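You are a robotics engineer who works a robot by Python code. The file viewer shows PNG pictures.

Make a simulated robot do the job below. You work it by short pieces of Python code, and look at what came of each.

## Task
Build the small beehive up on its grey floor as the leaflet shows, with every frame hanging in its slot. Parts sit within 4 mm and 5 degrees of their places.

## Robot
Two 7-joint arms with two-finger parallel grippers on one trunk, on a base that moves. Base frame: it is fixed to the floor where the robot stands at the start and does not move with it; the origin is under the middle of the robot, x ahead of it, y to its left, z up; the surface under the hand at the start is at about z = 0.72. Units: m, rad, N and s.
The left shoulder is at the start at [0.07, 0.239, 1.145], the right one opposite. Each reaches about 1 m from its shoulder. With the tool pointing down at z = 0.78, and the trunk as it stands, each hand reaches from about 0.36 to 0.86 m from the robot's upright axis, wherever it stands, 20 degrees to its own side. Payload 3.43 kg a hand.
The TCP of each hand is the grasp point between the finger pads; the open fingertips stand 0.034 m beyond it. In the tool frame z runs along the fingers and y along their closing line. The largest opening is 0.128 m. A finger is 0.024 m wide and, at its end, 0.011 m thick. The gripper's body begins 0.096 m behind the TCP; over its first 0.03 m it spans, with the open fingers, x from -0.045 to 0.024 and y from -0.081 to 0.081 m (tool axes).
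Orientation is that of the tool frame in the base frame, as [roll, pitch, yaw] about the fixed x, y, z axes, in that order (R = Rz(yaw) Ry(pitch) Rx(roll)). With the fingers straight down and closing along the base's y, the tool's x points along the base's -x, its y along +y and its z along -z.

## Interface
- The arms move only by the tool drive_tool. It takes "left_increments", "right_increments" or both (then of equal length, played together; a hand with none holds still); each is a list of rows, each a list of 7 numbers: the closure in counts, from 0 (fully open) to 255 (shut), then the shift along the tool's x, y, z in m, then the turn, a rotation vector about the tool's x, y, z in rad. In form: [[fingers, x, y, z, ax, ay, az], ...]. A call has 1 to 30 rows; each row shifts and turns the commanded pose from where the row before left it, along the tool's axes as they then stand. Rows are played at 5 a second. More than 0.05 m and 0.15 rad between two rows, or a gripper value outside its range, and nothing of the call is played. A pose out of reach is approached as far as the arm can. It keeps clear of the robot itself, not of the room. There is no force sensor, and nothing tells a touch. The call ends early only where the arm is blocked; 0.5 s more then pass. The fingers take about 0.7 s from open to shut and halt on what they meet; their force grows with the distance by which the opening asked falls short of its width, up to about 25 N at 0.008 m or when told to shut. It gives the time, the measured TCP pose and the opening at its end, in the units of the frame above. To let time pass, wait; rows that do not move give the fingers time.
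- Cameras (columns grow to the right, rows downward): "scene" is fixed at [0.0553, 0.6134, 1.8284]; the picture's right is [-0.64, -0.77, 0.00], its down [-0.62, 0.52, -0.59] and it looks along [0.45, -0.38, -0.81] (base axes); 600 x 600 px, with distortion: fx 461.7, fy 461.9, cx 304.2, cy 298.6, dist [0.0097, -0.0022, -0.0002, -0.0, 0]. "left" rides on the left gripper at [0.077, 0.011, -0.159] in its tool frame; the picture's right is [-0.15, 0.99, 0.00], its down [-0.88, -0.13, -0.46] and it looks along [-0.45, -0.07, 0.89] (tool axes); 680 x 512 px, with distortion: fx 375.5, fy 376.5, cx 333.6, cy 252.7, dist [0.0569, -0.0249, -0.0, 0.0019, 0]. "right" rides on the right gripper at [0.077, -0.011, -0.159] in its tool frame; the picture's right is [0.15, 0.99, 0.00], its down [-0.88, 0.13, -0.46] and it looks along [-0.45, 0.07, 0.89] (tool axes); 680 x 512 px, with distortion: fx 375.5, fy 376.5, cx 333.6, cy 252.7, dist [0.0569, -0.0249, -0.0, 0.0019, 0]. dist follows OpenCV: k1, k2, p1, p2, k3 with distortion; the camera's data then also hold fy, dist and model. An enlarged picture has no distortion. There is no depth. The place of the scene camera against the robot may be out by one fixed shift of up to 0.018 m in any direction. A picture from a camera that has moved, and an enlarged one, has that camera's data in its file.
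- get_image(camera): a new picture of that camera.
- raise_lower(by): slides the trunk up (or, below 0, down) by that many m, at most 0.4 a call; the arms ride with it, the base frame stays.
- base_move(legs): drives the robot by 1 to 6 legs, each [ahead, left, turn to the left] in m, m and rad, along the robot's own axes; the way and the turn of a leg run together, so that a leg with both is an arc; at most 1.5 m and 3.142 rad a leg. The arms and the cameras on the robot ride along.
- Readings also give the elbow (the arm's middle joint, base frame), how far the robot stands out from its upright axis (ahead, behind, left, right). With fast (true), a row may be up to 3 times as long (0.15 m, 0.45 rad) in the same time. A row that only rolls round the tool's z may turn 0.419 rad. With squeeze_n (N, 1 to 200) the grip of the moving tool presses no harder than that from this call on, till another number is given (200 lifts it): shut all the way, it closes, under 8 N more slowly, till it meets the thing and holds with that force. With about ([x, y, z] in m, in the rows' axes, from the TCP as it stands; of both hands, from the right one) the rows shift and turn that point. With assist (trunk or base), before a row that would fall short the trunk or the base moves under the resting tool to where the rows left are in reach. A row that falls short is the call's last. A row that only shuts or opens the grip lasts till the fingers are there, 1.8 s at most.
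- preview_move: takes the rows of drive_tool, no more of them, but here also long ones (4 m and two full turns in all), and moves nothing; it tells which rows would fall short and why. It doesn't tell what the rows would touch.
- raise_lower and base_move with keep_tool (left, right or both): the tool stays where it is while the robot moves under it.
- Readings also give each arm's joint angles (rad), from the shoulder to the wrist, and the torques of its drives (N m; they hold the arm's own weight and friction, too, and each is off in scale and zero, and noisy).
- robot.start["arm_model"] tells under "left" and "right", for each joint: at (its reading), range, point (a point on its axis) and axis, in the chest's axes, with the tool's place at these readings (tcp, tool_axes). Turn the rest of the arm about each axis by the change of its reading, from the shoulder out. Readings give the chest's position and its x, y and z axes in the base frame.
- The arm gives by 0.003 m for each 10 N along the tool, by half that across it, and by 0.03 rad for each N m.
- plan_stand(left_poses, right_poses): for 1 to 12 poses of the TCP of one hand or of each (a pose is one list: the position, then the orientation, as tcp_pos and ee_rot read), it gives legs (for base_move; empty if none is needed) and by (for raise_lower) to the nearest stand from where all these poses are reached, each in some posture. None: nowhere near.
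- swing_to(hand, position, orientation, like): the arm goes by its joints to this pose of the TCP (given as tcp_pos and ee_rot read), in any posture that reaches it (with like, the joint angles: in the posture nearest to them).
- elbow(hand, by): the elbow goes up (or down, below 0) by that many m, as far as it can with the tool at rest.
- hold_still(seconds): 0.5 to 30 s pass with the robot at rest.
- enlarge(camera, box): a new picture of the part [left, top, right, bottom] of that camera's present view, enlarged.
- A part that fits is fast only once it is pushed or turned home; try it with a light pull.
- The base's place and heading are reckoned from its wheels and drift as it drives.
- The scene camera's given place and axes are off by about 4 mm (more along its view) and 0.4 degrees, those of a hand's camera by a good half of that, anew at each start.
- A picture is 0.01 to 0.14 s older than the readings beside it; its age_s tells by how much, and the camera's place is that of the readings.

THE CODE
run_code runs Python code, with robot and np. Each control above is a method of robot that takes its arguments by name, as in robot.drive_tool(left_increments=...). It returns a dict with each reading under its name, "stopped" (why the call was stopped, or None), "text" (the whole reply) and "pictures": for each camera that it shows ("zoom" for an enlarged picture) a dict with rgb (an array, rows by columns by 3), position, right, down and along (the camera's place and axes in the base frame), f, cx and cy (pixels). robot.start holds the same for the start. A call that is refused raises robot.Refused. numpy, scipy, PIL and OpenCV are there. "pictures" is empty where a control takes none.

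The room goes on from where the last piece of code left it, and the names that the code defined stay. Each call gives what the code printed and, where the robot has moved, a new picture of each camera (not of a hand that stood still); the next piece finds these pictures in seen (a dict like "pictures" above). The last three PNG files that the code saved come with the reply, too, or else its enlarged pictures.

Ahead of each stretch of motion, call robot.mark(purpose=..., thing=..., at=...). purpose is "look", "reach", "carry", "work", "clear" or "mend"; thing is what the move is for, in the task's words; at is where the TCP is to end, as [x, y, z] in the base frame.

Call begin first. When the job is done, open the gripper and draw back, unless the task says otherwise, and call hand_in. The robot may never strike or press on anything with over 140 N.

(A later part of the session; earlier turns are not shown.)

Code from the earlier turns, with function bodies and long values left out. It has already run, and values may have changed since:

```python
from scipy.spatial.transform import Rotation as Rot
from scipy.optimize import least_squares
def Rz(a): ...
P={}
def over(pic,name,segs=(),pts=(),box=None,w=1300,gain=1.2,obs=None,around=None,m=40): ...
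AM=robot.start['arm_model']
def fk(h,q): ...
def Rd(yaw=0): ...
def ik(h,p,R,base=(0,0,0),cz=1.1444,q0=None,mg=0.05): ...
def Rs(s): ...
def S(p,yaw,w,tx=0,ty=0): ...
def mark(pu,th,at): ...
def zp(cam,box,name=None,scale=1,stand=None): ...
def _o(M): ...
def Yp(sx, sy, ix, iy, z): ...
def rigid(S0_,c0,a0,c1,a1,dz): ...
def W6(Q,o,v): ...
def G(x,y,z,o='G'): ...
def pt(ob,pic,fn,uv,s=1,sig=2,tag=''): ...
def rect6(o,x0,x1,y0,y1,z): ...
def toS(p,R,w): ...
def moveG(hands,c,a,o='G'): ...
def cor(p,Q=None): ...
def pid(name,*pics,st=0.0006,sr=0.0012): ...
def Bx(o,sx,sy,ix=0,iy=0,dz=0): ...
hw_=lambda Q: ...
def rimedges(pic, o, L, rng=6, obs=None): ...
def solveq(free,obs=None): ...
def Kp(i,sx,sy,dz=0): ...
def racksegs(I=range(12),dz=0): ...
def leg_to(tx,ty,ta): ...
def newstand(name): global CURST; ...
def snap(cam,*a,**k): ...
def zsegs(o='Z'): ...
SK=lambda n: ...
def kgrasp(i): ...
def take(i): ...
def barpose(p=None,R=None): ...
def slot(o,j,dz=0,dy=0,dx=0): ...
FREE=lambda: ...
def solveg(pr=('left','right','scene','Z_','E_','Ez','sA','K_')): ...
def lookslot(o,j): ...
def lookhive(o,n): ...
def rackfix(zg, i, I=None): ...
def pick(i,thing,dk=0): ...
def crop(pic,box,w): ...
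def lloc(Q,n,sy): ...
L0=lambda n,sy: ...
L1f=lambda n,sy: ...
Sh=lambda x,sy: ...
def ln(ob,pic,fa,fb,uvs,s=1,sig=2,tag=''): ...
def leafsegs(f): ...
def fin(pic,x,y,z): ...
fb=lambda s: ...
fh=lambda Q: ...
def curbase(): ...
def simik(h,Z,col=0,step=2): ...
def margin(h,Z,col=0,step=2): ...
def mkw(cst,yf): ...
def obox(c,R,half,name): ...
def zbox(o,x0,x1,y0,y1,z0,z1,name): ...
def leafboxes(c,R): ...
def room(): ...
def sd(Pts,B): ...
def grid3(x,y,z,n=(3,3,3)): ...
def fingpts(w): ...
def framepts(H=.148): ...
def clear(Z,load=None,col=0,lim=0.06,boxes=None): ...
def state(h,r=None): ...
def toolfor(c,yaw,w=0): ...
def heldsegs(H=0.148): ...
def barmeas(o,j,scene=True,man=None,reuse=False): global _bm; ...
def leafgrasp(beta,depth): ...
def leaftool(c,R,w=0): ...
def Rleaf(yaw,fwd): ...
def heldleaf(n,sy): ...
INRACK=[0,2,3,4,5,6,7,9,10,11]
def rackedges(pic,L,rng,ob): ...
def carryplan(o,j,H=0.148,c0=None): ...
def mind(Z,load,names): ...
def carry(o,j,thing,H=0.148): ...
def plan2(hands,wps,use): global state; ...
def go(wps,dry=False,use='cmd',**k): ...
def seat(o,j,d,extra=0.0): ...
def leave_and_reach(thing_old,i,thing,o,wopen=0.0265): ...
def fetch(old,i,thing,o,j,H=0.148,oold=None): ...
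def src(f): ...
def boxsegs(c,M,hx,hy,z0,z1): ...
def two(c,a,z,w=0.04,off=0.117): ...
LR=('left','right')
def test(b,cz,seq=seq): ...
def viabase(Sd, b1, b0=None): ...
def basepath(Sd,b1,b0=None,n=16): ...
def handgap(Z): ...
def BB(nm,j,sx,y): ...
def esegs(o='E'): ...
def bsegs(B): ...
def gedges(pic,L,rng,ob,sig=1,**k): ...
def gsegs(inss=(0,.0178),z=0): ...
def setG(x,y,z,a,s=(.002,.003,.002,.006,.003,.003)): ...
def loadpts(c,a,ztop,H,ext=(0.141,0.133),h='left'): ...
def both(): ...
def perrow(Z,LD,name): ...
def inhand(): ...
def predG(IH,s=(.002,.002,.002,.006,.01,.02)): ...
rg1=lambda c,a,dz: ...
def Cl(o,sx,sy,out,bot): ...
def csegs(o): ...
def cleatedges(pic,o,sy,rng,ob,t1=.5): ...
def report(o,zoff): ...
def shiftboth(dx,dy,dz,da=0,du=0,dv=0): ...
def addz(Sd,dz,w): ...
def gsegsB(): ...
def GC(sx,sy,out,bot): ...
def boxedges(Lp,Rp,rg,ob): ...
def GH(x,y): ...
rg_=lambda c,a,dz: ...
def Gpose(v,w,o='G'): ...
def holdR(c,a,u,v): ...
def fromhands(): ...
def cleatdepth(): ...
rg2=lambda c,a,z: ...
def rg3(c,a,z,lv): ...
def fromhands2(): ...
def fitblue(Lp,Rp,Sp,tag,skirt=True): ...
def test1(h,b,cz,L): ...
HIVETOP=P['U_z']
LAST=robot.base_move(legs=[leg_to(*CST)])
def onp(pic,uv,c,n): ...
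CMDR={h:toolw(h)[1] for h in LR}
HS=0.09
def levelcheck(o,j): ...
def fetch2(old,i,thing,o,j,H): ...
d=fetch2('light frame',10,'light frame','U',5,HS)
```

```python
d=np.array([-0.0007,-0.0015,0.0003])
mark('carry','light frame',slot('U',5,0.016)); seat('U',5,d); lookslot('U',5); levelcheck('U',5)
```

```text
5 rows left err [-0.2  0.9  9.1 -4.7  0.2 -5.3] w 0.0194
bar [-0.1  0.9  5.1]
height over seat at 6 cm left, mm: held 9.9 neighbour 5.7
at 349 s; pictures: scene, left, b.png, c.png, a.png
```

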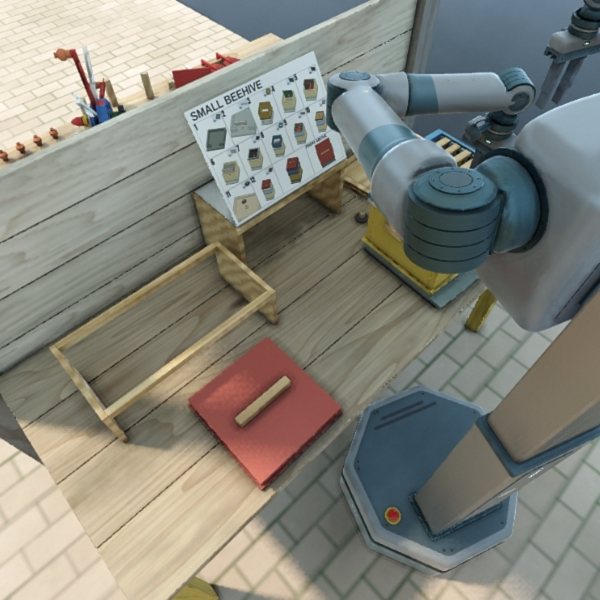

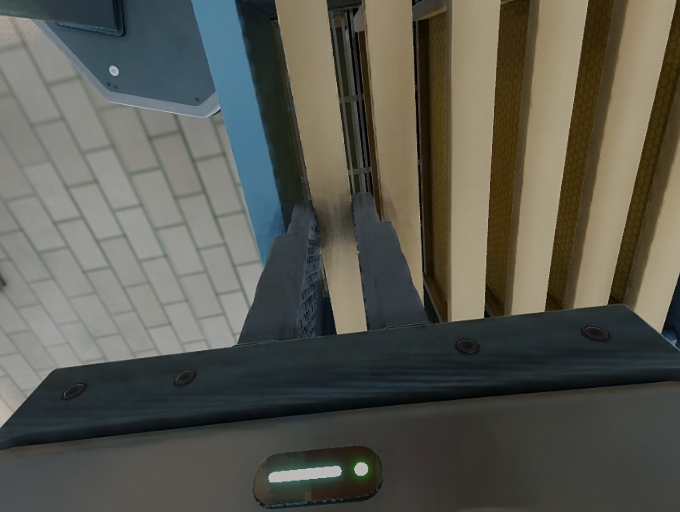

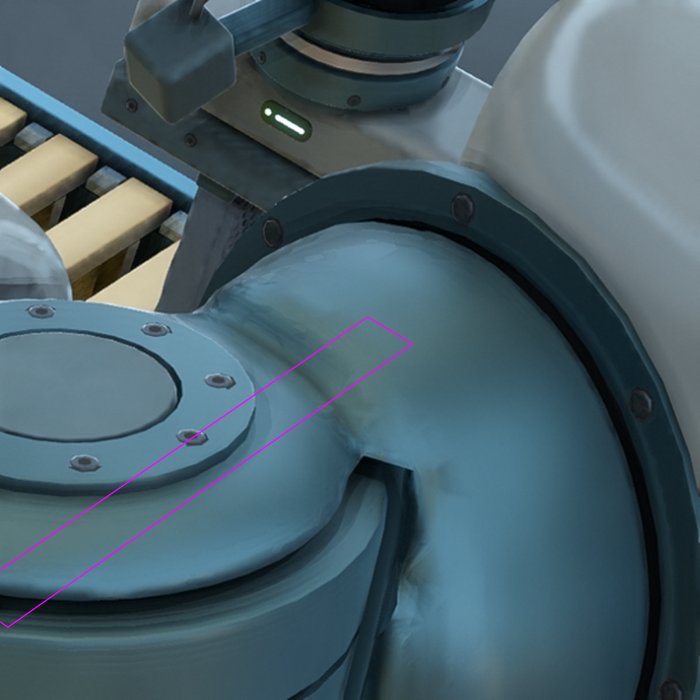

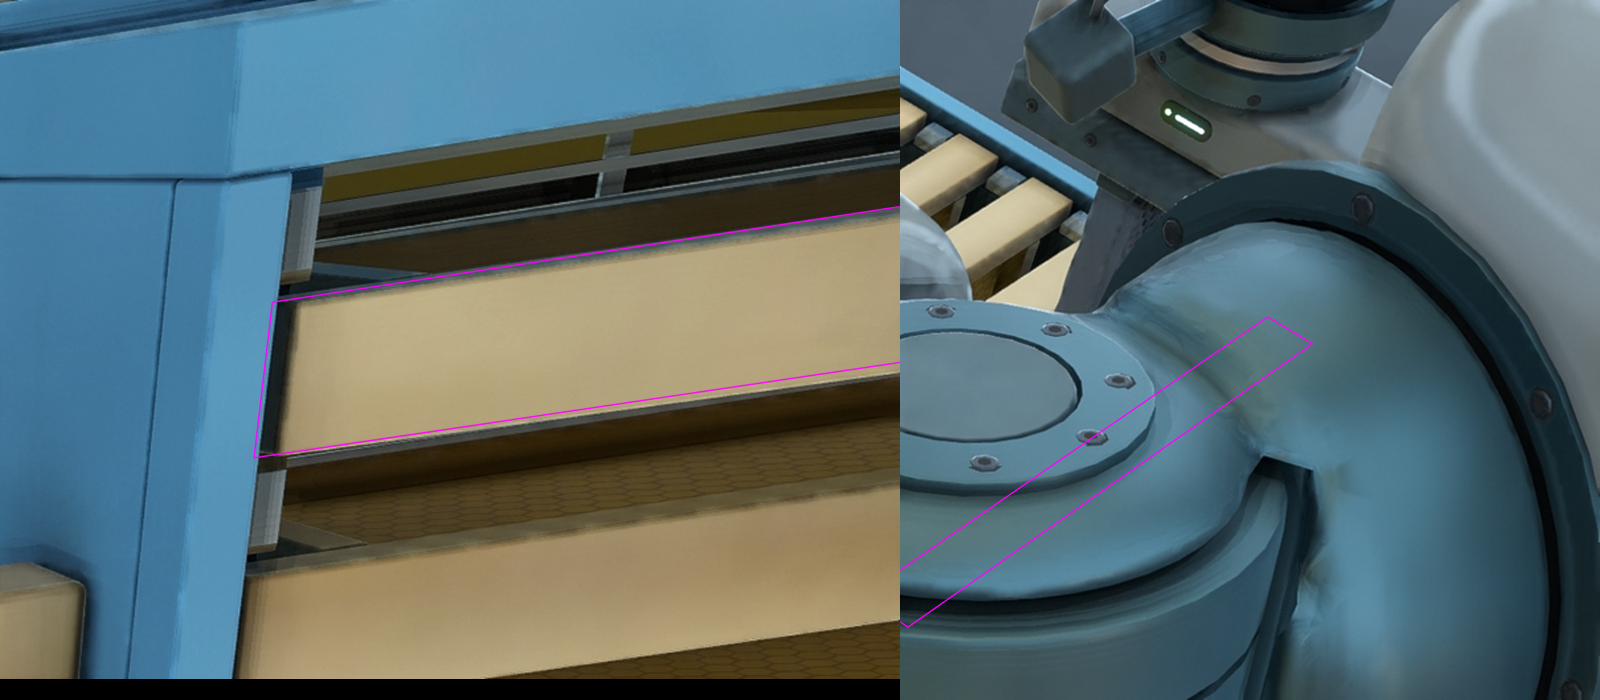

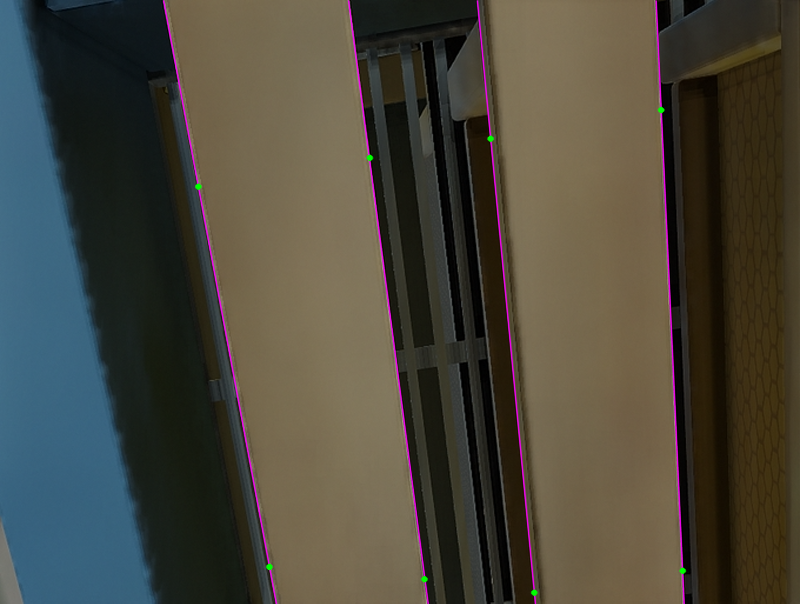

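```python
s0=state('left'); print(s0,LAST['left_joint torques'])
Rz_=zp('right',[535,20,615,100],'a.png')
ya=P['U_a']-np.pi/2; CMDR['left']=Rd(ya)
mark('mend','light frame',slot('U',5,0.016))
go([({'left':S(s0[:3]+[0,0,.010],ya,0)},0.006,0.001),({'left':S(s0[:3]+[0,-.003,.010],ya,0)},0.003,0)])
print(((state('left')-s0)*1000).round(1),LAST['left_joint torques'])
Rz2=zp('right',[535,20,615,100],'b.png')
```

```text
[ 0.4555 -0.2877  1.0682 -1.5796 -0.0048 -0.0053  0.    ] [15.55, -1.24, 2.19, -0.32, -0.23, 0.77, -0.04]
3 rows left err [-0.8 -0.9 -8.7 -1.9 -3.8 -1.4] w 0.0191
[-0.8 -3.9  1.3  2.8  0.9  3.9  0. ] [23.13, -3.71, 9.22, 1.38, 0.14, -0.09, 0.06]
at 350 s; pictures: scene, a.png, b.png
```

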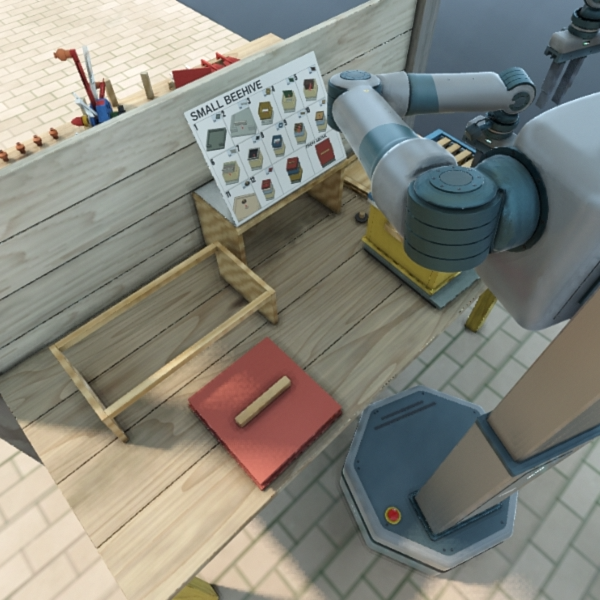

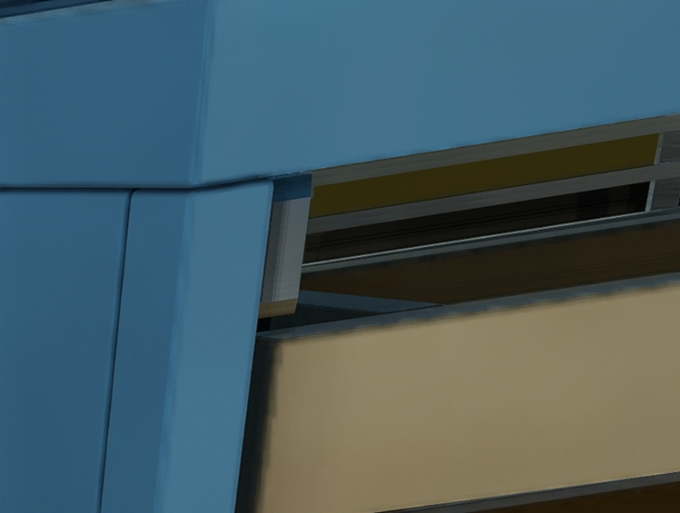

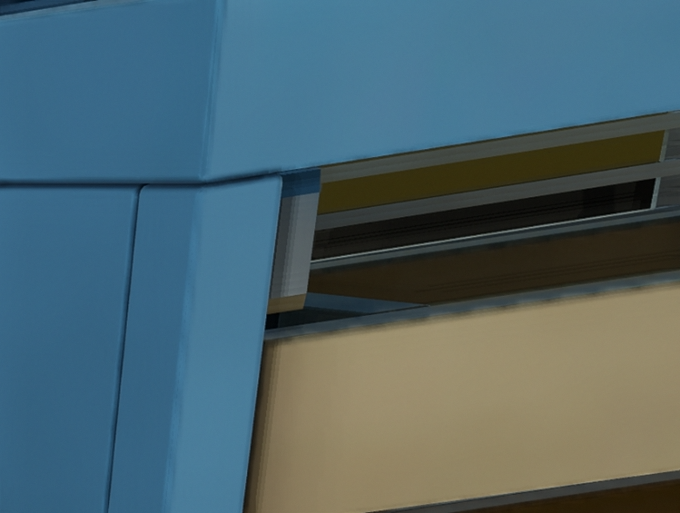

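```python
s1=state('left')
go([({'left':S(s1[:3]+[0.0003,0.0003,-.0098],ya,0)},0.004,0)])
print('bar',((barpose()[0]+d-slot('U',5))*1000).round(1),LAST['left_joint torques']); lookslot('U',5); levelcheck('U',5)
```

```text
3 rows left err [ -0.    1.5   1.3  -2.4 -10.9  -0.2] w 0.0192
bar [-0.7 -1.3 -2.2] [22.49, -3.05, 7.89, 0.14, 0.12, -0.03, 0.01]
height over seat at 6 cm left, mm: held 0.3 neighbour 4.9
at 351 s; pictures: scene, left, b.png, c.png, a.png
```

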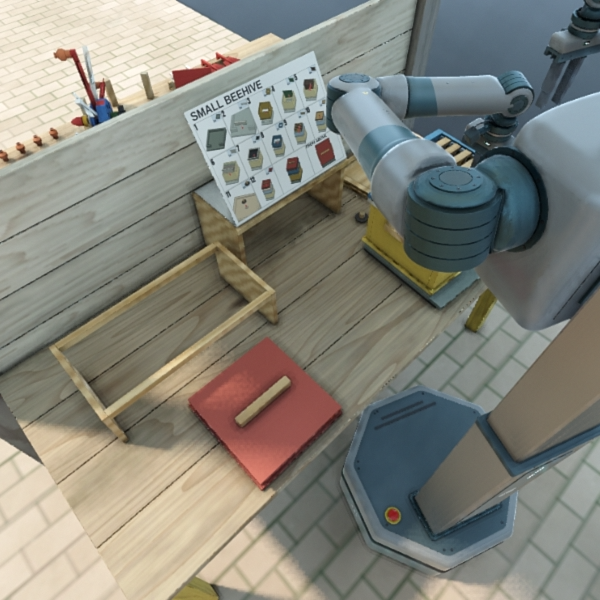

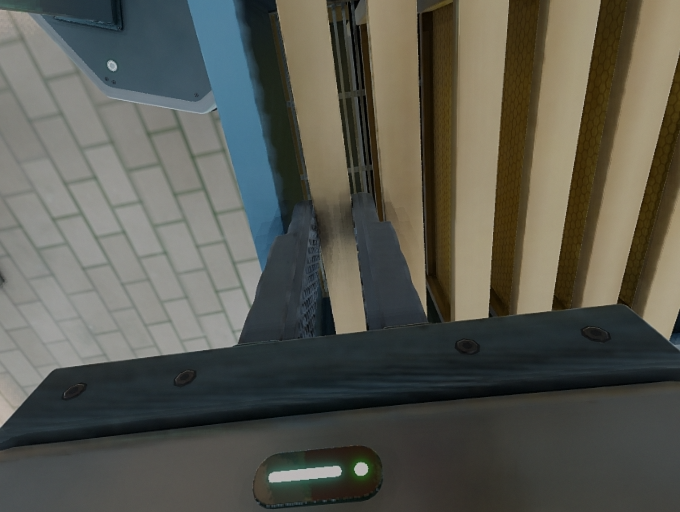

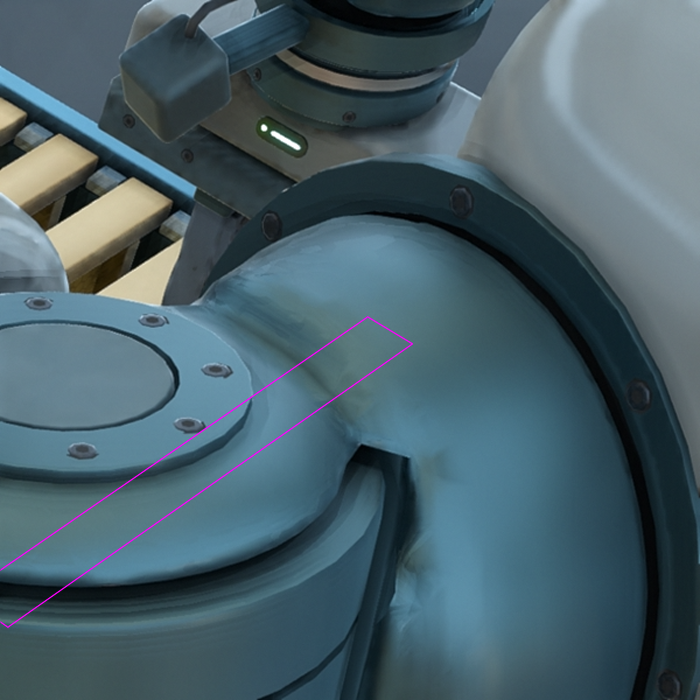

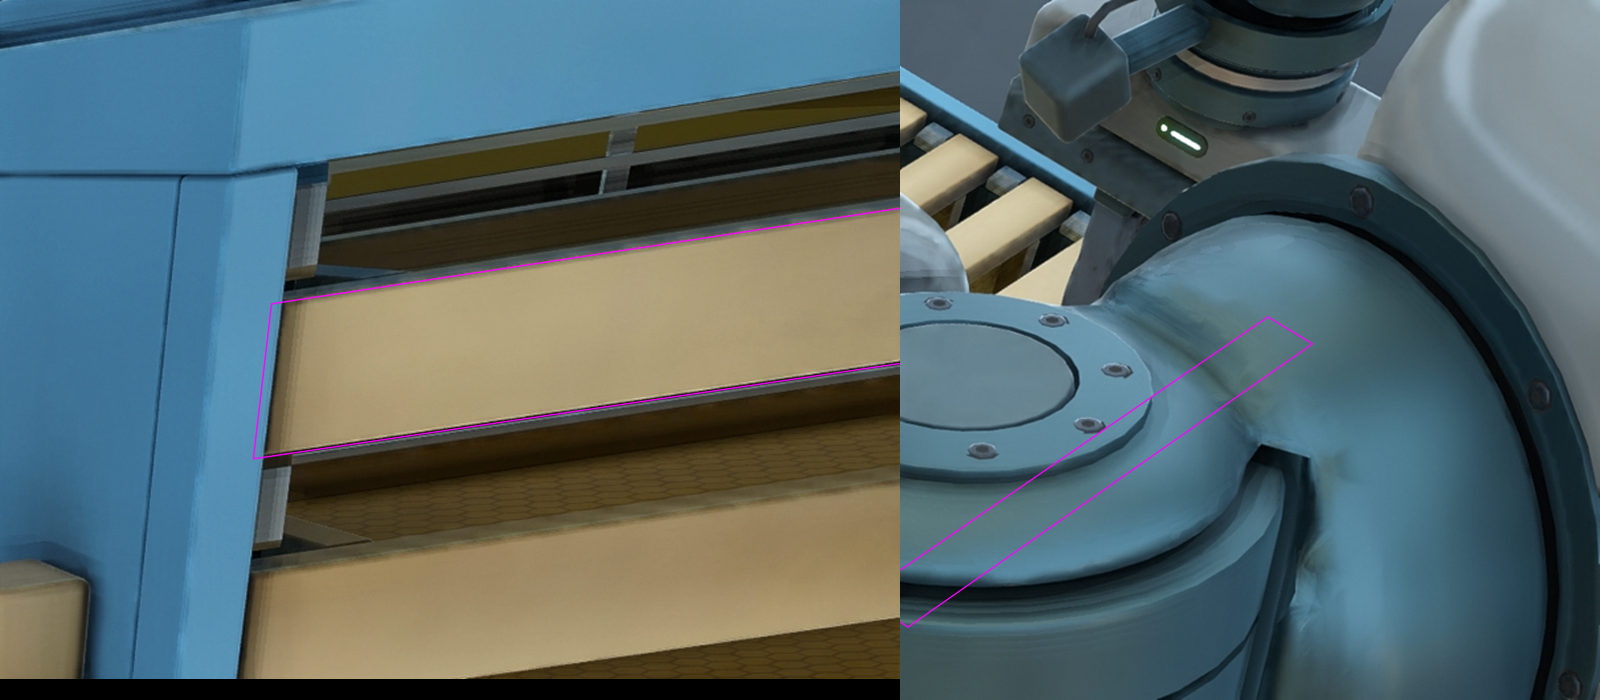

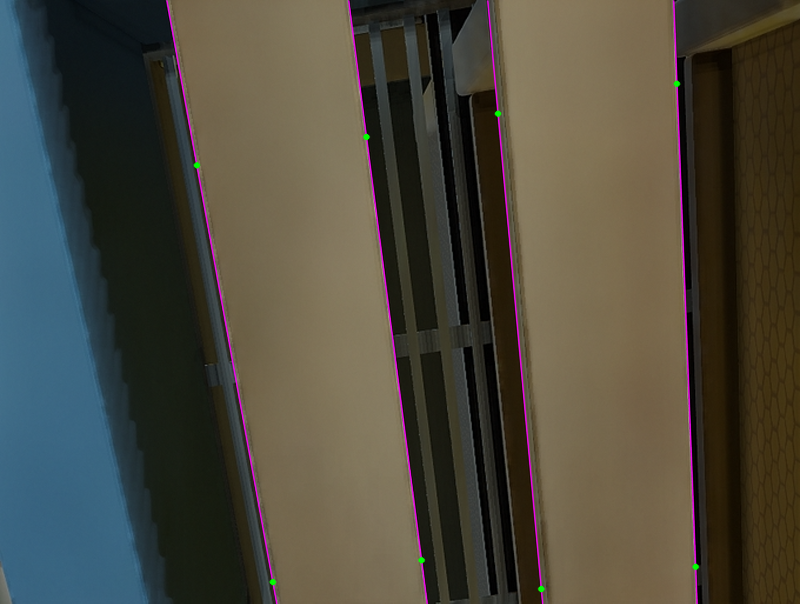

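```python
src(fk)
def joints(h,q=None,b=None,cz=None):
    q=np.array(LAST[h+'_joint angles']) if q is None else q
    if b is None: b,cz=curbase()
    t,R,pts,ax=fk(h,q); M=Rz(b[2]); o=np.array([b[0],b[1],cz])
    return np.array([M@(p+[.003,0,0])+o for p in pts]+[M@(t+[.003,0,0])+o]),np.array([M@a for a in ax])
J,A=joints('left'); print(J.round(3)); print(A.round(2)); print(LAST['left_elbow'],np.linalg.norm(np.diff(J,axis=0),axis=1).round(3))
z=snap('scene',[300,40,560,290],(2,2),4)
def ring(c,a,r,n=24):
    u=np.cross(a,[.3,.5,.8]);u/=np.linalg.norm(u);v=np.cross(a,u); C=[c+r*(np.cos(t)*u+np.sin(t)*v) for t in np.linspace(0,2*np.pi,n+1)]; return list(zip(C[:-1],C[1:]))
sg=ring(J[3]+A[3]*.06,A[3],.05)+ring(J[3]-A[3]*.06,A[3],.05)
for t in(.3,.55,.8): 
    sg+=ring(J[1]+(J[3]-J[1])*t,A[2],.05)+ring(J[3]+(J[5]-J[3])*t,A[4],.04)
over(z,'a.png',sg,pts=J,w=1200,gain=1)
```

```text
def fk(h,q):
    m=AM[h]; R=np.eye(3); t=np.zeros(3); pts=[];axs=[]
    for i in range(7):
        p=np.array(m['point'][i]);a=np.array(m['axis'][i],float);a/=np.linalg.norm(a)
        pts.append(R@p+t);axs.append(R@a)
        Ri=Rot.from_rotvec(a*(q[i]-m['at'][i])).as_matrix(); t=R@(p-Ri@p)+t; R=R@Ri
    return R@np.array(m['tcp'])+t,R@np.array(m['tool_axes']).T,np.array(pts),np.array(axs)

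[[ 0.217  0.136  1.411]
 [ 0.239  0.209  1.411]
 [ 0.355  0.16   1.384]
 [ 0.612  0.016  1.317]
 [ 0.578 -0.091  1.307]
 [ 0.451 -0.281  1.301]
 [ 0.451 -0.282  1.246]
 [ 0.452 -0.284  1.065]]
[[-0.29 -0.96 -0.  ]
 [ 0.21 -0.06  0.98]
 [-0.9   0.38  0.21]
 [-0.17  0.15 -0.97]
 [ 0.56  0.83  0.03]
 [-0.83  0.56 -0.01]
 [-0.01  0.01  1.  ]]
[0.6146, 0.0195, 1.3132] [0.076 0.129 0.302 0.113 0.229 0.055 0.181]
at 351 s; pictures: a.png
```

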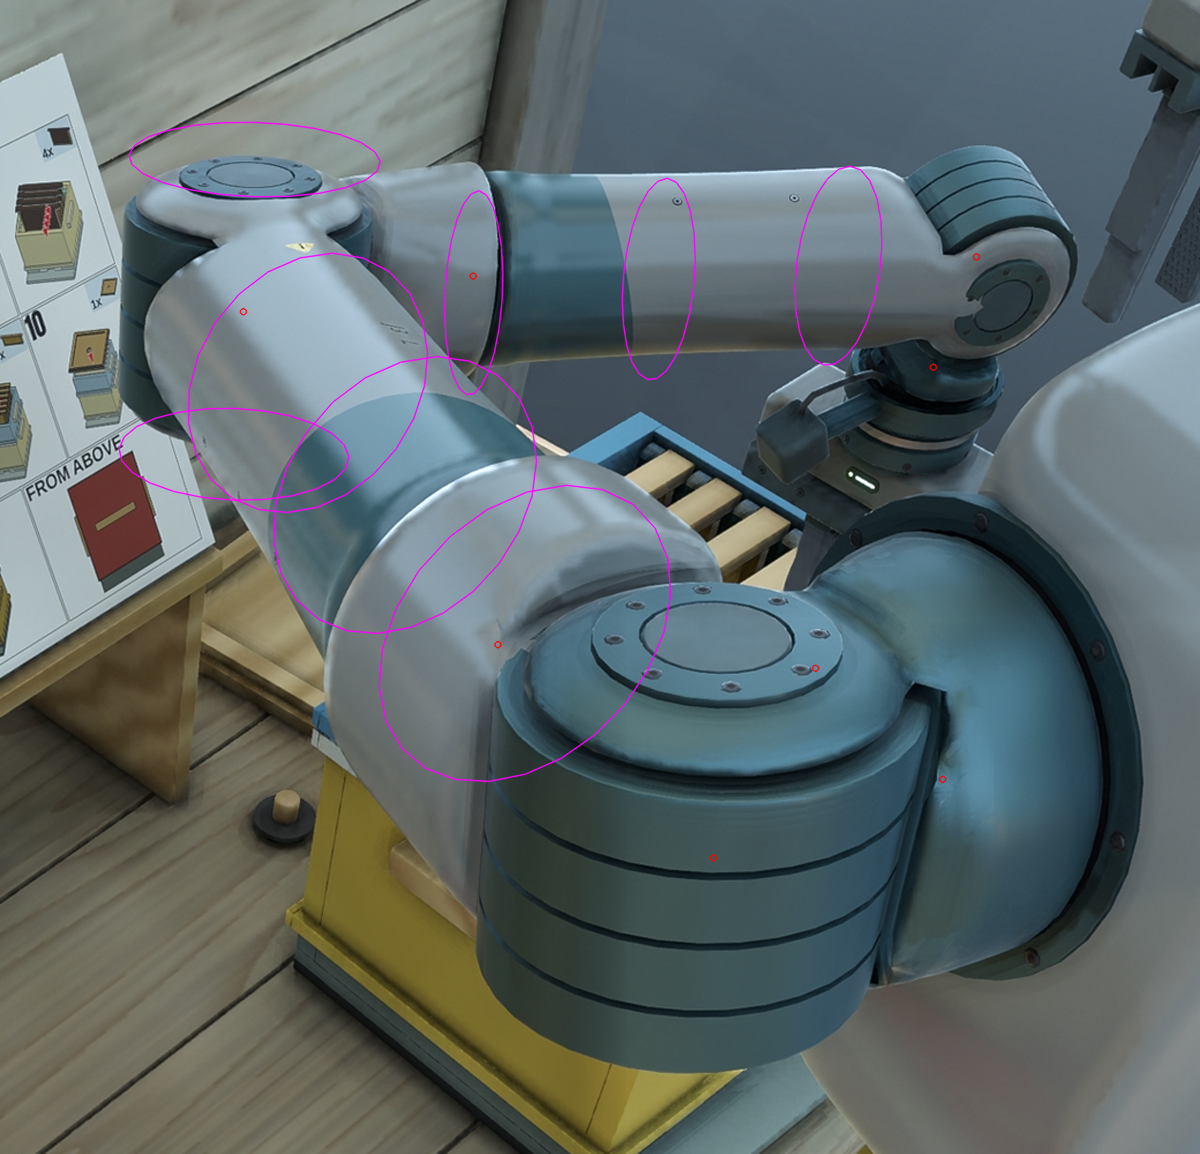

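```python
def armpts(h,q,b,cz):
    J,A=joints(h,q,b,cz); pts=[];rad=[]
    for t in np.linspace(0,1,14): pts.append(J[1]+(J[3]-J[1])*t); rad.append(.062 if t<.45 else .052)
    for s in(-1,1): pts.append(J[3]+A[3]*s*.022); rad.append(.056)
    for t in np.linspace(0,1,14): pts.append(J[3]+(J[5]-J[3])*t); rad.append(.045 if t<.35 else .041)
    return np.array(pts),np.array(rad),J
def hivebox(): return zbox('U',-.141,.141,-.135,.135,.7,HIVETOP,'hive')
def armclear(h,q,b,cz):
    pts,rad,J=armpts(h,q,b,cz); out={}
    for B in [hivebox()]+[x for x in room() if x[3] in('leaflet','shelf','wall')]: out[B[3]]=round(float((sd(pts,B)-rad).min())*1000)
    return out,J[3]
def ike(h,p,R,base,cz,q0,ez):
    M=Rz(base[2]); pc=M.T@(np.array(p)-[base[0],base[1],cz])-[0.003,0,0]; Rc=M.T@R; rg=np.array(AM[h]['range']); lo,hi=rg[:,0]+.03,rg[:,1]-.03; q0=np.clip(q0,lo+1e-3,hi-1e-3)
    def f(q):
        a,b,pts,_=fk(h,q); return np.r_[(a-pc)*100,Rot.from_matrix(b@Rc.T).as_rotvec()*20,(q-q0)*0.02,(pts[3][2]+cz-ez)*3]
    r=least_squares(f,q0,bounds=(lo,hi),max_nfev=100); return r.x,np.linalg.norm(r.fun[:6])/100
cC=np.array([0.8897,-0.4661]); aC=0.1215; cU=np.array([P['U_x'],P['U_y']])
qL0=np.array([1.52,0.25,-1.48,1.62,1.52,-1.65,1.43]); qR0=np.array([1.52,0.76,-1.48,1.78,-1.6,1.63,-2.19])
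def chain(h,b,cz,poses,q):
    rg=np.array(AM[h]['range']); out=[]
    for a,c in zip(poses[:-1],poses[1:]):
        for t in(.33,.66,1):
            s=a+(c-a)*t; q,e,el=ik(h,s[:3],Rs(s),b,cz,q0=q,mg=.03)
        cl,el=armclear(h,q,b,cz); out.append(f"e{e*1000:.0f} mg{min((q-rg[:,0]).min(),(rg[:,1]-q).min()):.2f} el{el.round(2)} {cl['hive']}/{cl['leaflet']}")
    return q,out
for b,cz in(((.15,-.35,.03),1.285),((.17,-.35,.03),1.33),((.2,-.35,0),1.41),((.22,-.35,0),1.41),((.15,-.35,.03),1.22)):
    ps=[two(np.array([.76,-.46]),.1,cz-.235)['left'],two(cC,aC,.9)['left'],two(cC,aC,.768)['left']]
    q,out=chain('left',b,cz,ps,qL0); print(b,cz,out)
    s=ps[-1]
    for ez in(1.15,1.2,1.25):
        q2,e=ike('left',s[:3],Rs(s),b,cz,q,ez); print('     ez',ez,round(e*1000),armclear('left',q2,b,cz),q2.round(2))
```

```text
(0.15, -0.35, 0.03) 1.285 ['e0 mg0.41 el[ 0.63 -0.12  1.19] 74/102', 'e0 mg0.25 el[ 0.6  -0.2   1.12] -2/74']
     ez 1.15 0 ({'hive': 14, 'leaflet': 75, 'shelf': 91, 'wall': 138}, array([ 0.6069, -0.2043,  1.1488])) [ 1.27 -0.19 -2.15  0.44  1.93 -1.09  0.72]
     ez 1.2 0 ({'hive': 23, 'leaflet': 78, 'shelf': 95, 'wall': 138}, array([ 0.6084, -0.2179,  1.1642])) [ 1.33 -0.24 -2.54  0.44  2.35 -1.01  0.66]
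     ez 1.25 0 ({'hive': 24, 'leaflet': 78, 'shelf': 95, 'wall': 138}, array([ 0.6087, -0.2174,  1.1649])) [ 1.33 -0.24 -2.54  0.45  2.35 -1.    0.66]
(0.17, -0.35, 0.03) 1.33 ['e0 mg0.43 el[ 0.64 -0.12  1.21] 95/101', 'e0 mg0.24 el[ 0.61 -0.2   1.14] 11/74']
     ez 1.15 0 ({'hive': 16, 'leaflet': 75, 'shelf': 91, 'wall': 138}, array([ 0.6098, -0.1998,  1.1497])) [ 1.13 -0.17 -1.78  0.42  1.51 -1.13  0.74]
     ez 1.2 0 ({'hive': 34, 'leaflet': 78, 'shelf': 96, 'wall': 138}, array([ 0.6178, -0.2194,  1.1799])) [ 1.26 -0.25 -2.54  0.43  2.31 -0.96  0.67]
     ez 1.25 0 ({'hive': 34, 'leaflet': 78, 'shelf': 96, 'wall': 138}, array([ 0.6182, -0.2188,  1.1806])) [ 1.26 -0.24 -2.54  0.43  2.31 -0.95  0.68]
(0.2, -0.35, 0) 1.41 ['e0 mg0.48 el[ 0.66 -0.11  1.24] 127/100', 'e1 mg0.14 el[ 0.61 -0.24  1.18] 32/81']
     ez 1.15 1 ({'hive': 31, 'leaflet': 81, 'shelf': 98, 'wall': 139}, array([ 0.6077, -0.2419,  1.1824])) [ 0.96 -0.24 -1.38  0.19  1.12 -1.05  0.61]
     ez 1.2 1 ({'hive': 32, 'leaflet': 82, 'shelf': 98, 'wall': 139}, array([ 0.6071, -0.2452,  1.1835])) [ 0.97 -0.24 -1.55  0.17  1.29 -1.03  0.6 ]
     ez 1.25 1 ({'hive': 37, 'leaflet': 82, 'shelf': 98, 'wall': 139}, array([ 0.6115, -0.2483,  1.192 ])) [ 0.93 -0.3  -0.43  0.12  0.2  -1.07  0.51]
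(0.22, -0.35, 0) 1.41 ['e0 mg0.52 el[ 0.68 -0.09  1.24] 130/97', 'e0 mg0.33 el[ 0.64 -0.18  1.17] 39/70']
     ez 1.15 0 ({'hive': 19, 'leaflet': 71, 'shelf': 89, 'wall': 138}, array([ 0.6233, -0.179 ,  1.1506])) [ 0.88 -0.09 -1.27  0.56  0.9  -1.18  0.8 ]
     ez 1.2 0 ({'hive': 56, 'leaflet': 72, 'shelf': 95, 'wall': 138}, array([ 0.6551, -0.184 ,  1.1994])) [ 1.08 -0.1  -2.04  0.56  1.64 -0.94  0.89]
     ez 1.25 0 ({'hive': 70, 'leaflet': 76, 'shelf': 98, 'wall': 138}, array([ 0.664 , -0.2086,  1.2268])) [ 1.18 -0.19 -2.54  0.56  2.18 -0.79  0.82]
(0.15, -0.35, 0.03) 1.22 ['e0 mg0.44 el[ 0.64 -0.11  1.16] 50/98', 'e0 mg0.36 el[ 0.62 -0.15  1.09] -29/62']
     ez 1.15 0 ({'hive': 19, 'leaflet': 69, 'shelf': 87, 'wall': 138}, array([ 0.6305, -0.1677,  1.1493])) [ 1.44 -0.11 -2.19  0.72  1.96 -1.09  0.86]
     ez 1.2 0 ({'hive': 36, 'leaflet': 74, 'shelf': 93, 'wall': 138}, array([ 0.6296, -0.195 ,  1.1769])) [ 1.53 -0.19 -2.54  0.72  2.37 -0.96  0.76]
     ez 1.25 0 ({'hive': 36, 'leaflet': 74, 'shelf': 93, 'wall': 138}, array([ 0.6297, -0.1949,  1.1772])) [ 1.53 -0.19 -2.54  0.72  2.37 -0.96  0.76]
at 351 s; pictures: none, as the robot has not moved
```

```python
import time
def evalstand(b,cz,verbose=False):
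    ps=[two(np.array([.80,-.46]),.1,1.11),two(cC,aC,.93),two(cC,aC,.768),two(cC-[.01,0],aC,1.0),two(cC-[.03,0],aC,1.125),two(np.array([.69,-.43]),.06,1.13),two(cU,0,1.125),two(cU,0,1.086)]
    res={}
    for h,q in(('left',qL0),('right',qR0)):
        rg=np.array(AM[h]['range']); mm=9;em=0;cl=999;ext=9
        for k,s in enumerate(ps):
            q,e,el=ik(h,s[h][:3],Rs(s[h]),b,cz,q0=q,mg=.03); mm=min(mm,(q-rg[:,0]).min(),(rg[:,1]-q).min()); em=max(em,e); ext=min(ext,q[3])
            c,el=armclear(h,q,b,cz); cl=min(cl,min(c.values()))
            if verbose: print(h,k,round(e*1000,1),q.round(2),c,el.round(2))
        res[h]=(round(em*1000,1),round(float(mm),2),cl,round(float(ext),2))
    return res
t0=time.time(); RES=[]
for x in(.16,.2):
    for y,a in((-.35,0),(-.3,-.1),(-.25,-.15),(-.25,-.3),(-.2,-.25),(-.35,-.15)):
        for cz in(1.2,1.28,1.36):
            r=evalstand((x,y,a),cz); RES.append(((x,y,a),cz,r)); print((x,y,a),cz,r['left'],r['right'])
print(time.time()-t0)
```

```text
(0.16, -0.35, 0) 1.2 (np.float64(0.0), 0.1, -25, 0.91) (np.float64(0.0), 0.16, 122, 1.0)
(0.16, -0.35, 0) 1.28 (np.float64(0.0), 0.04, -3, 0.68) (np.float64(0.0), 0.17, 122, 0.81)
(0.16, -0.35, 0) 1.36 (np.float64(6.3), 0.03, 14, 0.17) (np.float64(1.9), 0.03, 122, 0.43)
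(0.16, -0.3, -0.1) 1.2 (np.float64(0.0), 0.07, -13, 0.95) (np.float64(0.0), 0.16, 122, 0.82)
(0.16, -0.3, -0.1) 1.28 (np.float64(4.2), 0.03, 4, 0.73) (np.float64(0.3), 0.03, 122, 0.57)
(0.16, -0.3, -0.1) 1.36 (np.float64(5.9), 0.03, 19, 0.17) (np.float64(19.3), 0.03, 122, 0.45)
(0.16, -0.25, -0.15) 1.2 (np.float64(0.0), 0.09, -9, 0.88) (np.float64(1.3), 0.03, 122, 0.7)
(0.16, -0.25, -0.15) 1.28 (np.float64(0.0), 0.03, 5, 0.64) (np.float64(13.8), 0.03, 122, 0.6)
(0.16, -0.25, -0.15) 1.36 (np.float64(8.6), 0.03, 18, 0.17) (np.float64(31.9), 0.03, 122, 0.48)
(0.16, -0.25, -0.3) 1.2 (np.float64(9.2), 0.03, 23, 1.11) (np.float64(20.4), 0.03, 122, 0.58)
(0.16, -0.25, -0.3) 1.28 (np.float64(23.2), 0.03, 23, 0.94) (np.float64(33.6), 0.03, 117, 0.5)
(0.16, -0.25, -0.3) 1.36 (np.float64(24.9), 0.03, 32, 0.64) (np.float64(52.9), 0.03, 106, 0.41)
(0.16, -0.2, -0.25) 1.2 (np.float64(0.0), 0.1, 5, 0.88) (np.float64(22.9), 0.03, 102, 0.67)
(0.16, -0.2, -0.25) 1.28 (np.float64(0.0), 0.04, 10, 0.64) (np.float64(35.1), 0.03, 110, 0.58)
(0.16, -0.2, -0.25) 1.36 (np.float64(8.6), 0.03, 22, 0.17) (np.float64(53.0), 0.03, 97, 0.47)
(0.16, -0.35, -0.15) 1.2 (np.float64(6.8), 0.03, -5, 1.14) (np.float64(0.0), 0.17, 122, 0.73)
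(0.16, -0.35, -0.15) 1.28 (np.float64(20.6), 0.03, 9, 0.97) (np.float64(2.2), 0.03, 122, 0.44)
(0.16, -0.35, -0.15) 1.36 (np.float64(22.4), 0.03, 25, 0.68) (np.float64(22.9), 0.03, 122, 0.35)
(0.2, -0.35, 0) 1.2 (np.float64(8.2), 0.03, -2, 1.14) (np.float64(0.0), 0.12, 122, 1.23)
(0.2, -0.35, 0) 1.28 (np.float64(22.1), 0.03, 8, 0.97) (np.float64(0.0), 0.07, 122, 1.07)
(0.2, -0.35, 0) 1.36 (np.float64(23.9), 0.03, 24, 0.68) (np.float64(0.0), 0.06, 122, 0.82)
(0.2, -0.3, -0.1) 1.2 (np.float64(14.2), 0.03, 19, 1.16) (np.float64(0.0), 0.12, 122, 1.09)
(0.2, -0.3, -0.1) 1.28 (np.float64(28.4), 0.03, 19, 1.0) (np.float64(0.0), 0.07, 122, 0.91)
(0.2, -0.3, -0.1) 1.36 (np.float64(30.1), 0.03, 30, 0.72) (np.float64(0.0), 0.06, 122, 0.59)
(0.2, -0.25, -0.15) 1.2 (np.float64(7.6), 0.03, 28, 1.1) (np.float64(0.0), 0.11, 122, 0.99)
(0.2, -0.25, -0.15) 1.28 (np.float64(21.5), 0.03, 24, 0.93) (np.float64(0.0), 0.05, 122, 0.79)
(0.2, -0.25, -0.15) 1.36 (np.float64(23.2), 0.03, 31, 0.62) (np.float64(11.0), 0.03, 122, 0.59)
(0.2, -0.25, -0.3) 1.2 (np.float64(31.2), 0.03, 18, 1.29) (np.float64(0.0), 0.03, 120, 0.71)
(0.2, -0.25, -0.3) 1.28 (np.float64(45.8), 0.03, 30, 1.14) (np.float64(12.1), 0.03, 122, 0.6)
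(0.2, -0.25, -0.3) 1.36 (np.float64(47.4), 0.03, 45, 0.91) (np.float64(30.2), 0.03, 122, 0.49)
(0.2, -0.2, -0.25) 1.2 (np.float64(4.3), 0.03, 23, 1.09) (np.float64(4.0), 0.03, 100, 0.79)
(0.2, -0.2, -0.25) 1.28 (np.float64(18.1), 0.03, 35, 0.92) (np.float64(15.3), 0.03, 122, 0.69)
(0.2, -0.2, -0.25) 1.36 (np.float64(19.9), 0.03, 37, 0.6) (np.float64(31.8), 0.03, 117, 0.56)
(0.2, -0.35, -0.15) 1.2 (np.float64(31.7), 0.03, 25, 1.32) (np.float64(0.0), 0.18, 122, 1.02)
(0.2, -0.35, -0.15) 1.28 (np.float64(46.3), 0.03, 27, 1.17) (np.float64(0.0), 0.17, 122, 0.83)
(0.2, -0.35, -0.15) 1.36 (np.float64(47.9), 0.03, 38, 0.95) (np.float64(0.0), 0.04, 122, 0.44)
94.24346995353699
at 351 s; pictures: none, as the robot has not moved
```

```python
def twod(c,a,z,w=0.029,dg=0,off=0.117):
    return {h:S([*(c+(Rz(a)@[s*dg,s*off,0])[:2]),z],a,w) for h,s in(('left',1),('right',-1))}
def evalstand(b,cz,dg,verbose=False):
    ps=[twod(np.array([.82,-.46]),.1,1.0,dg=dg),twod(cC,aC,.768,dg=dg),twod(cC-[.03,0],aC,1.125,dg=dg),twod(cU,0,1.125,dg=dg),twod(cU,0,1.086,dg=dg)]
    res={}
    for h,q in(('left',qL0),('right',qR0)):
        rg=np.array(AM[h]['range']); mm=9;em=0;cl=999;ext=9
        for k,s in enumerate(ps):
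            q,e,el=ik(h,s[h][:3],Rs(s[h]),b,cz,q0=q,mg=.03); mm=min(mm,(q-rg[:,0]).min(),(rg[:,1]-q).min()); em=max(em,e); ext=min(ext,q[3])
            c,el=armclear(h,q,b,cz); cl=min(cl,min(c.values()))
            if verbose: print(h,k,round(e*1000,1),q.round(2),c,el.round(2))
        res[h]=(round(float(em)*1000,1),round(float(mm),2),cl,round(float(ext),2))
    return res
t0=time.time()
for dg in(0.04,0.07):
  for b in((.2,-.25,-.15),(.2,-.25,-.25),(.22,-.25,-.2),(.2,-.2,-.25),(.22,-.2,-.3),(.21,-.3,-.15),(.21,-.3,-.28)):
    for cz in(1.2,1.27,1.34):
        r=evalstand(b,cz,dg); print(dg,b,cz,r['left'],r['right'])
print(time.time()-t0)
```

```text
0.04 (0.2, -0.25, -0.15) 1.2 (0.0, 0.09, 15, 0.9) (6.2, 0.03, 139, 1.21)
0.04 (0.2, -0.25, -0.15) 1.27 (0.0, 0.04, 10, 0.71) (19.1, 0.03, 162, 1.07)
0.04 (0.2, -0.25, -0.15) 1.34 (0.8, 0.03, 31, 0.17) (21.4, 0.03, 162, 0.87)
0.04 (0.2, -0.25, -0.25) 1.2 (1.4, 0.03, 5, 1.06) (0.0, 0.07, 139, 1.08)
0.04 (0.2, -0.25, -0.25) 1.27 (14.2, 0.03, 17, 0.9) (3.4, 0.03, 162, 0.93)
0.04 (0.2, -0.25, -0.25) 1.34 (16.5, 0.03, 32, 0.65) (5.8, 0.03, 151, 0.68)
0.04 (0.22, -0.25, -0.2) 1.2 (4.6, 0.03, 1, 1.09) (10.5, 0.03, 139, 1.25)
0.04 (0.22, -0.25, -0.2) 1.27 (17.4, 0.03, 14, 0.94) (23.5, 0.03, 162, 1.12)
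0.04 (0.22, -0.25, -0.2) 1.34 (19.7, 0.03, 30, 0.7) (25.9, 0.03, 162, 0.92)
0.04 (0.2, -0.2, -0.25) 1.2 (0.0, 0.1, 8, 0.9) (0.0, 0.04, 110, 1.03)
0.04 (0.2, -0.2, -0.25) 1.27 (0.0, 0.04, 22, 0.71) (10.3, 0.03, 145, 0.87)
0.04 (0.2, -0.2, -0.25) 1.34 (0.7, 0.03, 34, 0.17) (12.7, 0.03, 139, 0.72)
0.04 (0.22, -0.2, -0.3) 1.2 (2.4, 0.03, -6, 1.09) (2.3, 0.03, 110, 1.07)
0.04 (0.22, -0.2, -0.3) 1.27 (15.2, 0.03, 8, 0.94) (15.1, 0.03, 145, 0.92)
0.04 (0.22, -0.2, -0.3) 1.34 (17.5, 0.03, 25, 0.69) (17.5, 0.03, 143, 0.74)
0.04 (0.21, -0.3, -0.15) 1.2 (4.5, 0.03, 9, 1.09) (0.0, 0.03, 162, 1.28)
0.04 (0.21, -0.3, -0.15) 1.27 (17.3, 0.03, 20, 0.94) (12.5, 0.03, 162, 1.16)
0.04 (0.21, -0.3, -0.15) 1.34 (19.6, 0.03, 29, 0.7) (14.8, 0.03, 162, 0.97)
0.04 (0.21, -0.3, -0.28) 1.2 (24.7, 0.03, -2, 1.26) (0.0, 0.11, 162, 1.12)
0.04 (0.21, -0.3, -0.28) 1.27 (38.2, 0.03, 11, 1.13) (0.0, 0.06, 162, 0.97)
0.04 (0.21, -0.3, -0.28) 1.34 (40.5, 0.03, 24, 0.94) (0.0, 0.05, 162, 0.74)
0.07 (0.2, -0.25, -0.15) 1.2 (0.0, 0.14, -8, 0.69) (24.1, 0.03, 146, 1.35)
0.07 (0.2, -0.25, -0.15) 1.27 (0.0, 0.12, -2, 0.37) (37.6, 0.03, 173, 1.22)
0.07 (0.2, -0.25, -0.15) 1.34 (16.3, 0.06, 36, 0.17) (39.9, 0.03, 168, 1.05)
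0.07 (0.2, -0.25, -0.25) 1.2 (0.0, 0.1, -5, 0.9) (8.9, 0.03, 150, 1.23)
0.07 (0.2, -0.25, -0.25) 1.27 (0.0, 0.04, 11, 0.71) (21.9, 0.03, 169, 1.1)
0.07 (0.2, -0.25, -0.25) 1.34 (0.8, 0.03, 34, 0.17) (24.2, 0.03, 161, 0.9)
0.07 (0.22, -0.25, -0.2) 1.2 (0.0, 0.08, -10, 0.93) (28.4, 0.03, 146, 1.38)
0.07 (0.22, -0.25, -0.2) 1.27 (0.4, 0.03, 6, 0.75) (42.0, 0.03, 174, 1.26)
0.07 (0.22, -0.25, -0.2) 1.34 (2.8, 0.03, 30, 0.37) (44.3, 0.03, 170, 1.09)
0.07 (0.2, -0.2, -0.25) 1.2 (0.0, 0.14, 1, 0.7) (16.3, 0.03, 121, 1.19)
0.07 (0.2, -0.2, -0.25) 1.27 (0.0, 0.12, -1, 0.4) (29.6, 0.03, 155, 1.05)
0.07 (0.2, -0.2, -0.25) 1.34 (15.5, 0.08, 36, 0.17) (31.9, 0.03, 149, 0.84)
0.07 (0.22, -0.2, -0.3) 1.2 (0.0, 0.09, -17, 0.94) (21.0, 0.03, 120, 1.22)
0.07 (0.22, -0.2, -0.3) 1.27 (0.0, 0.03, -1, 0.76) (34.4, 0.03, 154, 1.09)
0.07 (0.22, -0.2, -0.3) 1.34 (2.0, 0.03, 27, 0.39) (36.7, 0.03, 152, 0.89)
0.07 (0.21, -0.3, -0.15) 1.2 (0.0, 0.09, -1, 0.93) (16.3, 0.03, 174, 1.42)
0.07 (0.21, -0.3, -0.15) 1.27 (0.0, 0.03, 7, 0.75) (29.5, 0.03, 178, 1.3)
0.07 (0.21, -0.3, -0.15) 1.34 (1.4, 0.03, 30, 0.36) (31.8, 0.03, 176, 1.13)
0.07 (0.21, -0.3, -0.28) 1.2 (6.7, 0.03, -14, 1.13) (0.0, 0.04, 177, 1.27)
0.07 (0.21, -0.3, -0.28) 1.27 (19.6, 0.03, -1, 0.98) (10.6, 0.03, 175, 1.14)
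0.07 (0.21, -0.3, -0.28) 1.34 (21.9, 0.03, 18, 0.76) (12.9, 0.03, 169, 0.95)
60.939594745635986
at 351 s; pictures: none, as the robot has not moved
```

```python
z=snap('scene',[320,280,600,590],(2,2),4); b,cz=curbase(); M=Rz(b[2]); o=np.array([b[0],b[1],0])
sg=[]
for zz in(.3,.72): 
    C=[o+M@[x,y,zz] for x,y in((0,-.1),(0,.1))]+[o+M@[x,y,zz] for x,y in((-.1,0),(.1,0))]; sg+=[(C[0],C[1]),(C[2],C[3])]
sg+=[(np.array([.30-.055*y0,y0,P['zt']]),np.array([.30-.055*y1,y1,P['zt']])) for y0,y1 in((-.3,.5),)]
VB=over(z,'a.png',sg,w=1200,gain=1)
```

```text
at 351 s; pictures: a.png
```

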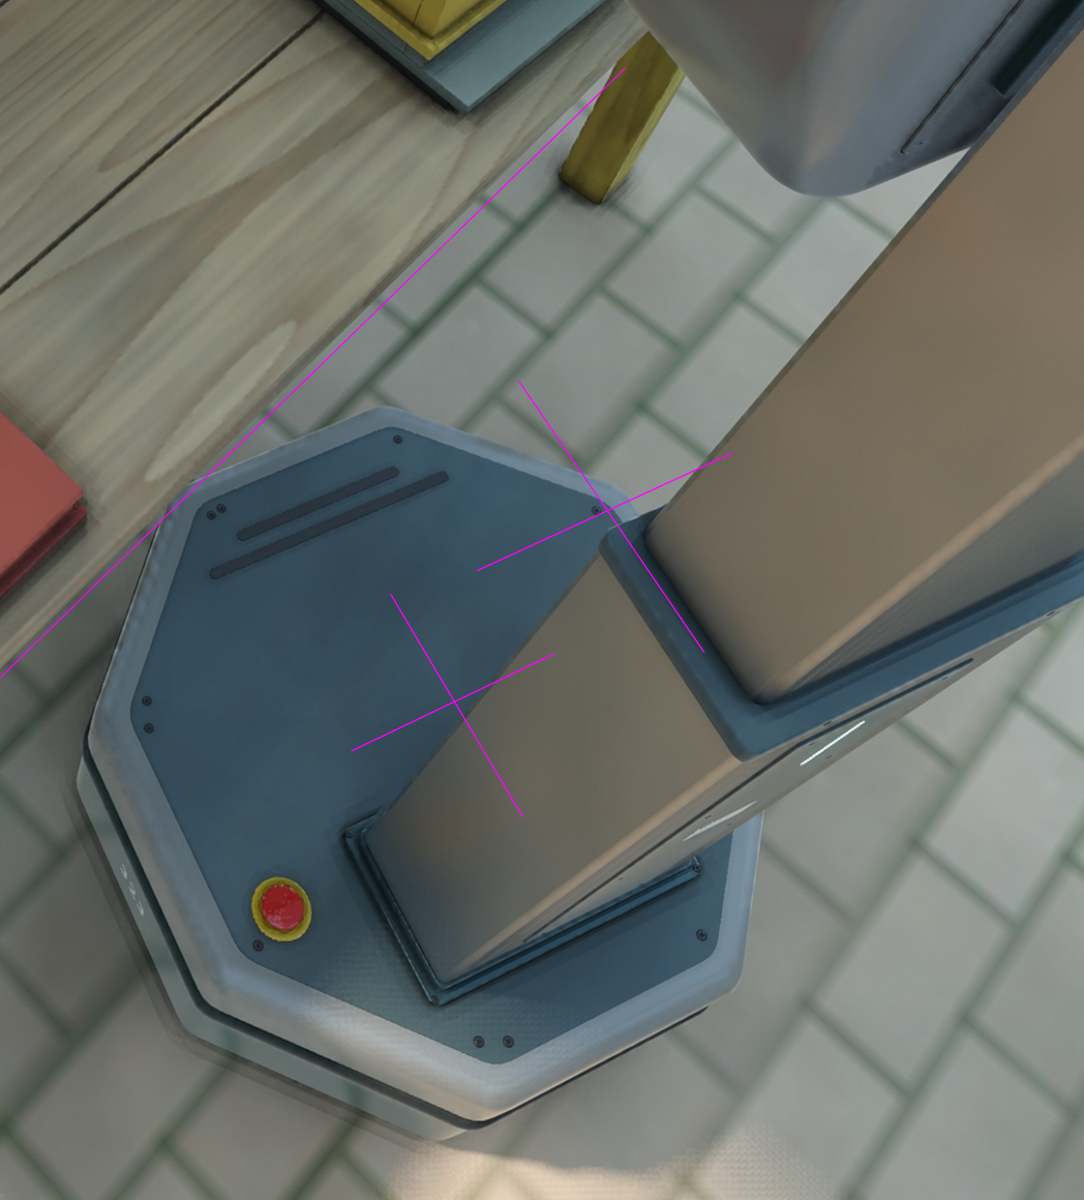

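```python
def evalposes(b,cz,ps,qs=None,verbose=False):
    res={};qo={}
    for h,q in zip(LR,qs or (qL0,qR0)):
        if h not in ps[0]: continue
        rg=np.array(AM[h]['range']); mm=9;em=0;cl=999;ext=9
        for k,s in enumerate(ps):
            q,e,el=ik(h,s[h][:3],Rs(s[h]),b,cz,q0=q,mg=.03); mm=min(mm,(q-rg[:,0]).min(),(rg[:,1]-q).min()); em=max(em,e); ext=min(ext,q[3])
            c,el=armclear(h,q,b,cz); cl=min(cl,min(c.values()))
            if verbose: print(h,k,round(e*1000,1),q.round(2),c,el.round(2))
        res[h]=(round(float(em)*1000,1),round(float(mm),2),cl,round(float(ext),2))
    return res
pk=[twod(np.array([.86,-.465]),.12,1.11),twod(cC,aC,.93),twod(cC,aC,.768),twod(cC-[.01,0],aC,1.125)]
for b in((.24,-.3,-.05),(.26,-.3,-.05),(.26,-.25,-.1),(.27,-.22,-.15),(.27,-.28,-.1),(.28,-.25,-.05),(.28,-.2,-.2),(.28,-.15,-.25)):
    print(b,evalposes(b,1.41,pk))
pl=[twod(cU+[.1,-.05],0.05,1.13),twod(cU,0,1.125),twod(cU,0,1.086)]
for b in((.13,-.33,.03),(.1,-.3,0),(.1,-.25,-.1),(.08,-.2,-.15),(.05,-.2,-.15),(.05,-.12,-.25)):
    print(b,evalposes(b,1.41,pl))
```

```text
(0.24, -0.3, -0.05) {'left': (0.0, 0.19, 46, 0.66), 'right': (0.0, 0.2, 122, 0.79)}
(0.26, -0.3, -0.05) {'left': (0.0, 0.19, 53, 0.8), 'right': (0.0, 0.29, 122, 0.92)}
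(0.26, -0.25, -0.1) {'left': (0.0, 0.2, 54, 0.7), 'right': (0.0, 0.13, 122, 0.81)}
(0.27, -0.22, -0.15) {'left': (0.0, 0.17, 49, 0.74), 'right': (0.0, 0.05, 122, 0.76)}
(0.27, -0.28, -0.1) {'left': (0.0, 0.24, 48, 0.88), 'right': (0.0, 0.24, 122, 0.9)}
(0.28, -0.25, -0.05) {'left': (0.0, 0.17, 51, 0.74), 'right': (0.0, 0.26, 122, 1.0)}
(0.28, -0.2, -0.2) {'left': (0.0, 0.24, 42, 0.8), 'right': (2.1, 0.03, 122, 0.73)}
(0.28, -0.15, -0.25) {'left': (0.0, 0.2, 45, 0.64), 'right': (18.2, 0.03, 122, 0.72)}
(0.13, -0.33, 0.03) {'left': (0.0, 0.17, 238, 2.01), 'right': (0.0, 0.2, 238, 2.05)}
(0.1, -0.3, 0) {'left': (0.0, 0.26, 238, 1.91), 'right': (0.0, 0.28, 238, 1.94)}
(0.1, -0.25, -0.1) {'left': (0.0, 0.24, 238, 1.93), 'right': (0.0, 0.31, 238, 1.88)}
(0.08, -0.2, -0.15) {'left': (0.0, 0.32, 238, 1.83), 'right': (0.0, 0.39, 238, 1.76)}
(0.05, -0.2, -0.15) {'left': (0.0, 0.4, 238, 1.74), 'right': (0.0, 0.42, 238, 1.65)}
(0.05, -0.12, -0.25) {'left': (0.0, 0.39, 238, 1.67), 'right': (0.0, 0.43, 238, 1.52)}
at 351 s; pictures: none, as the robot has not moved
```

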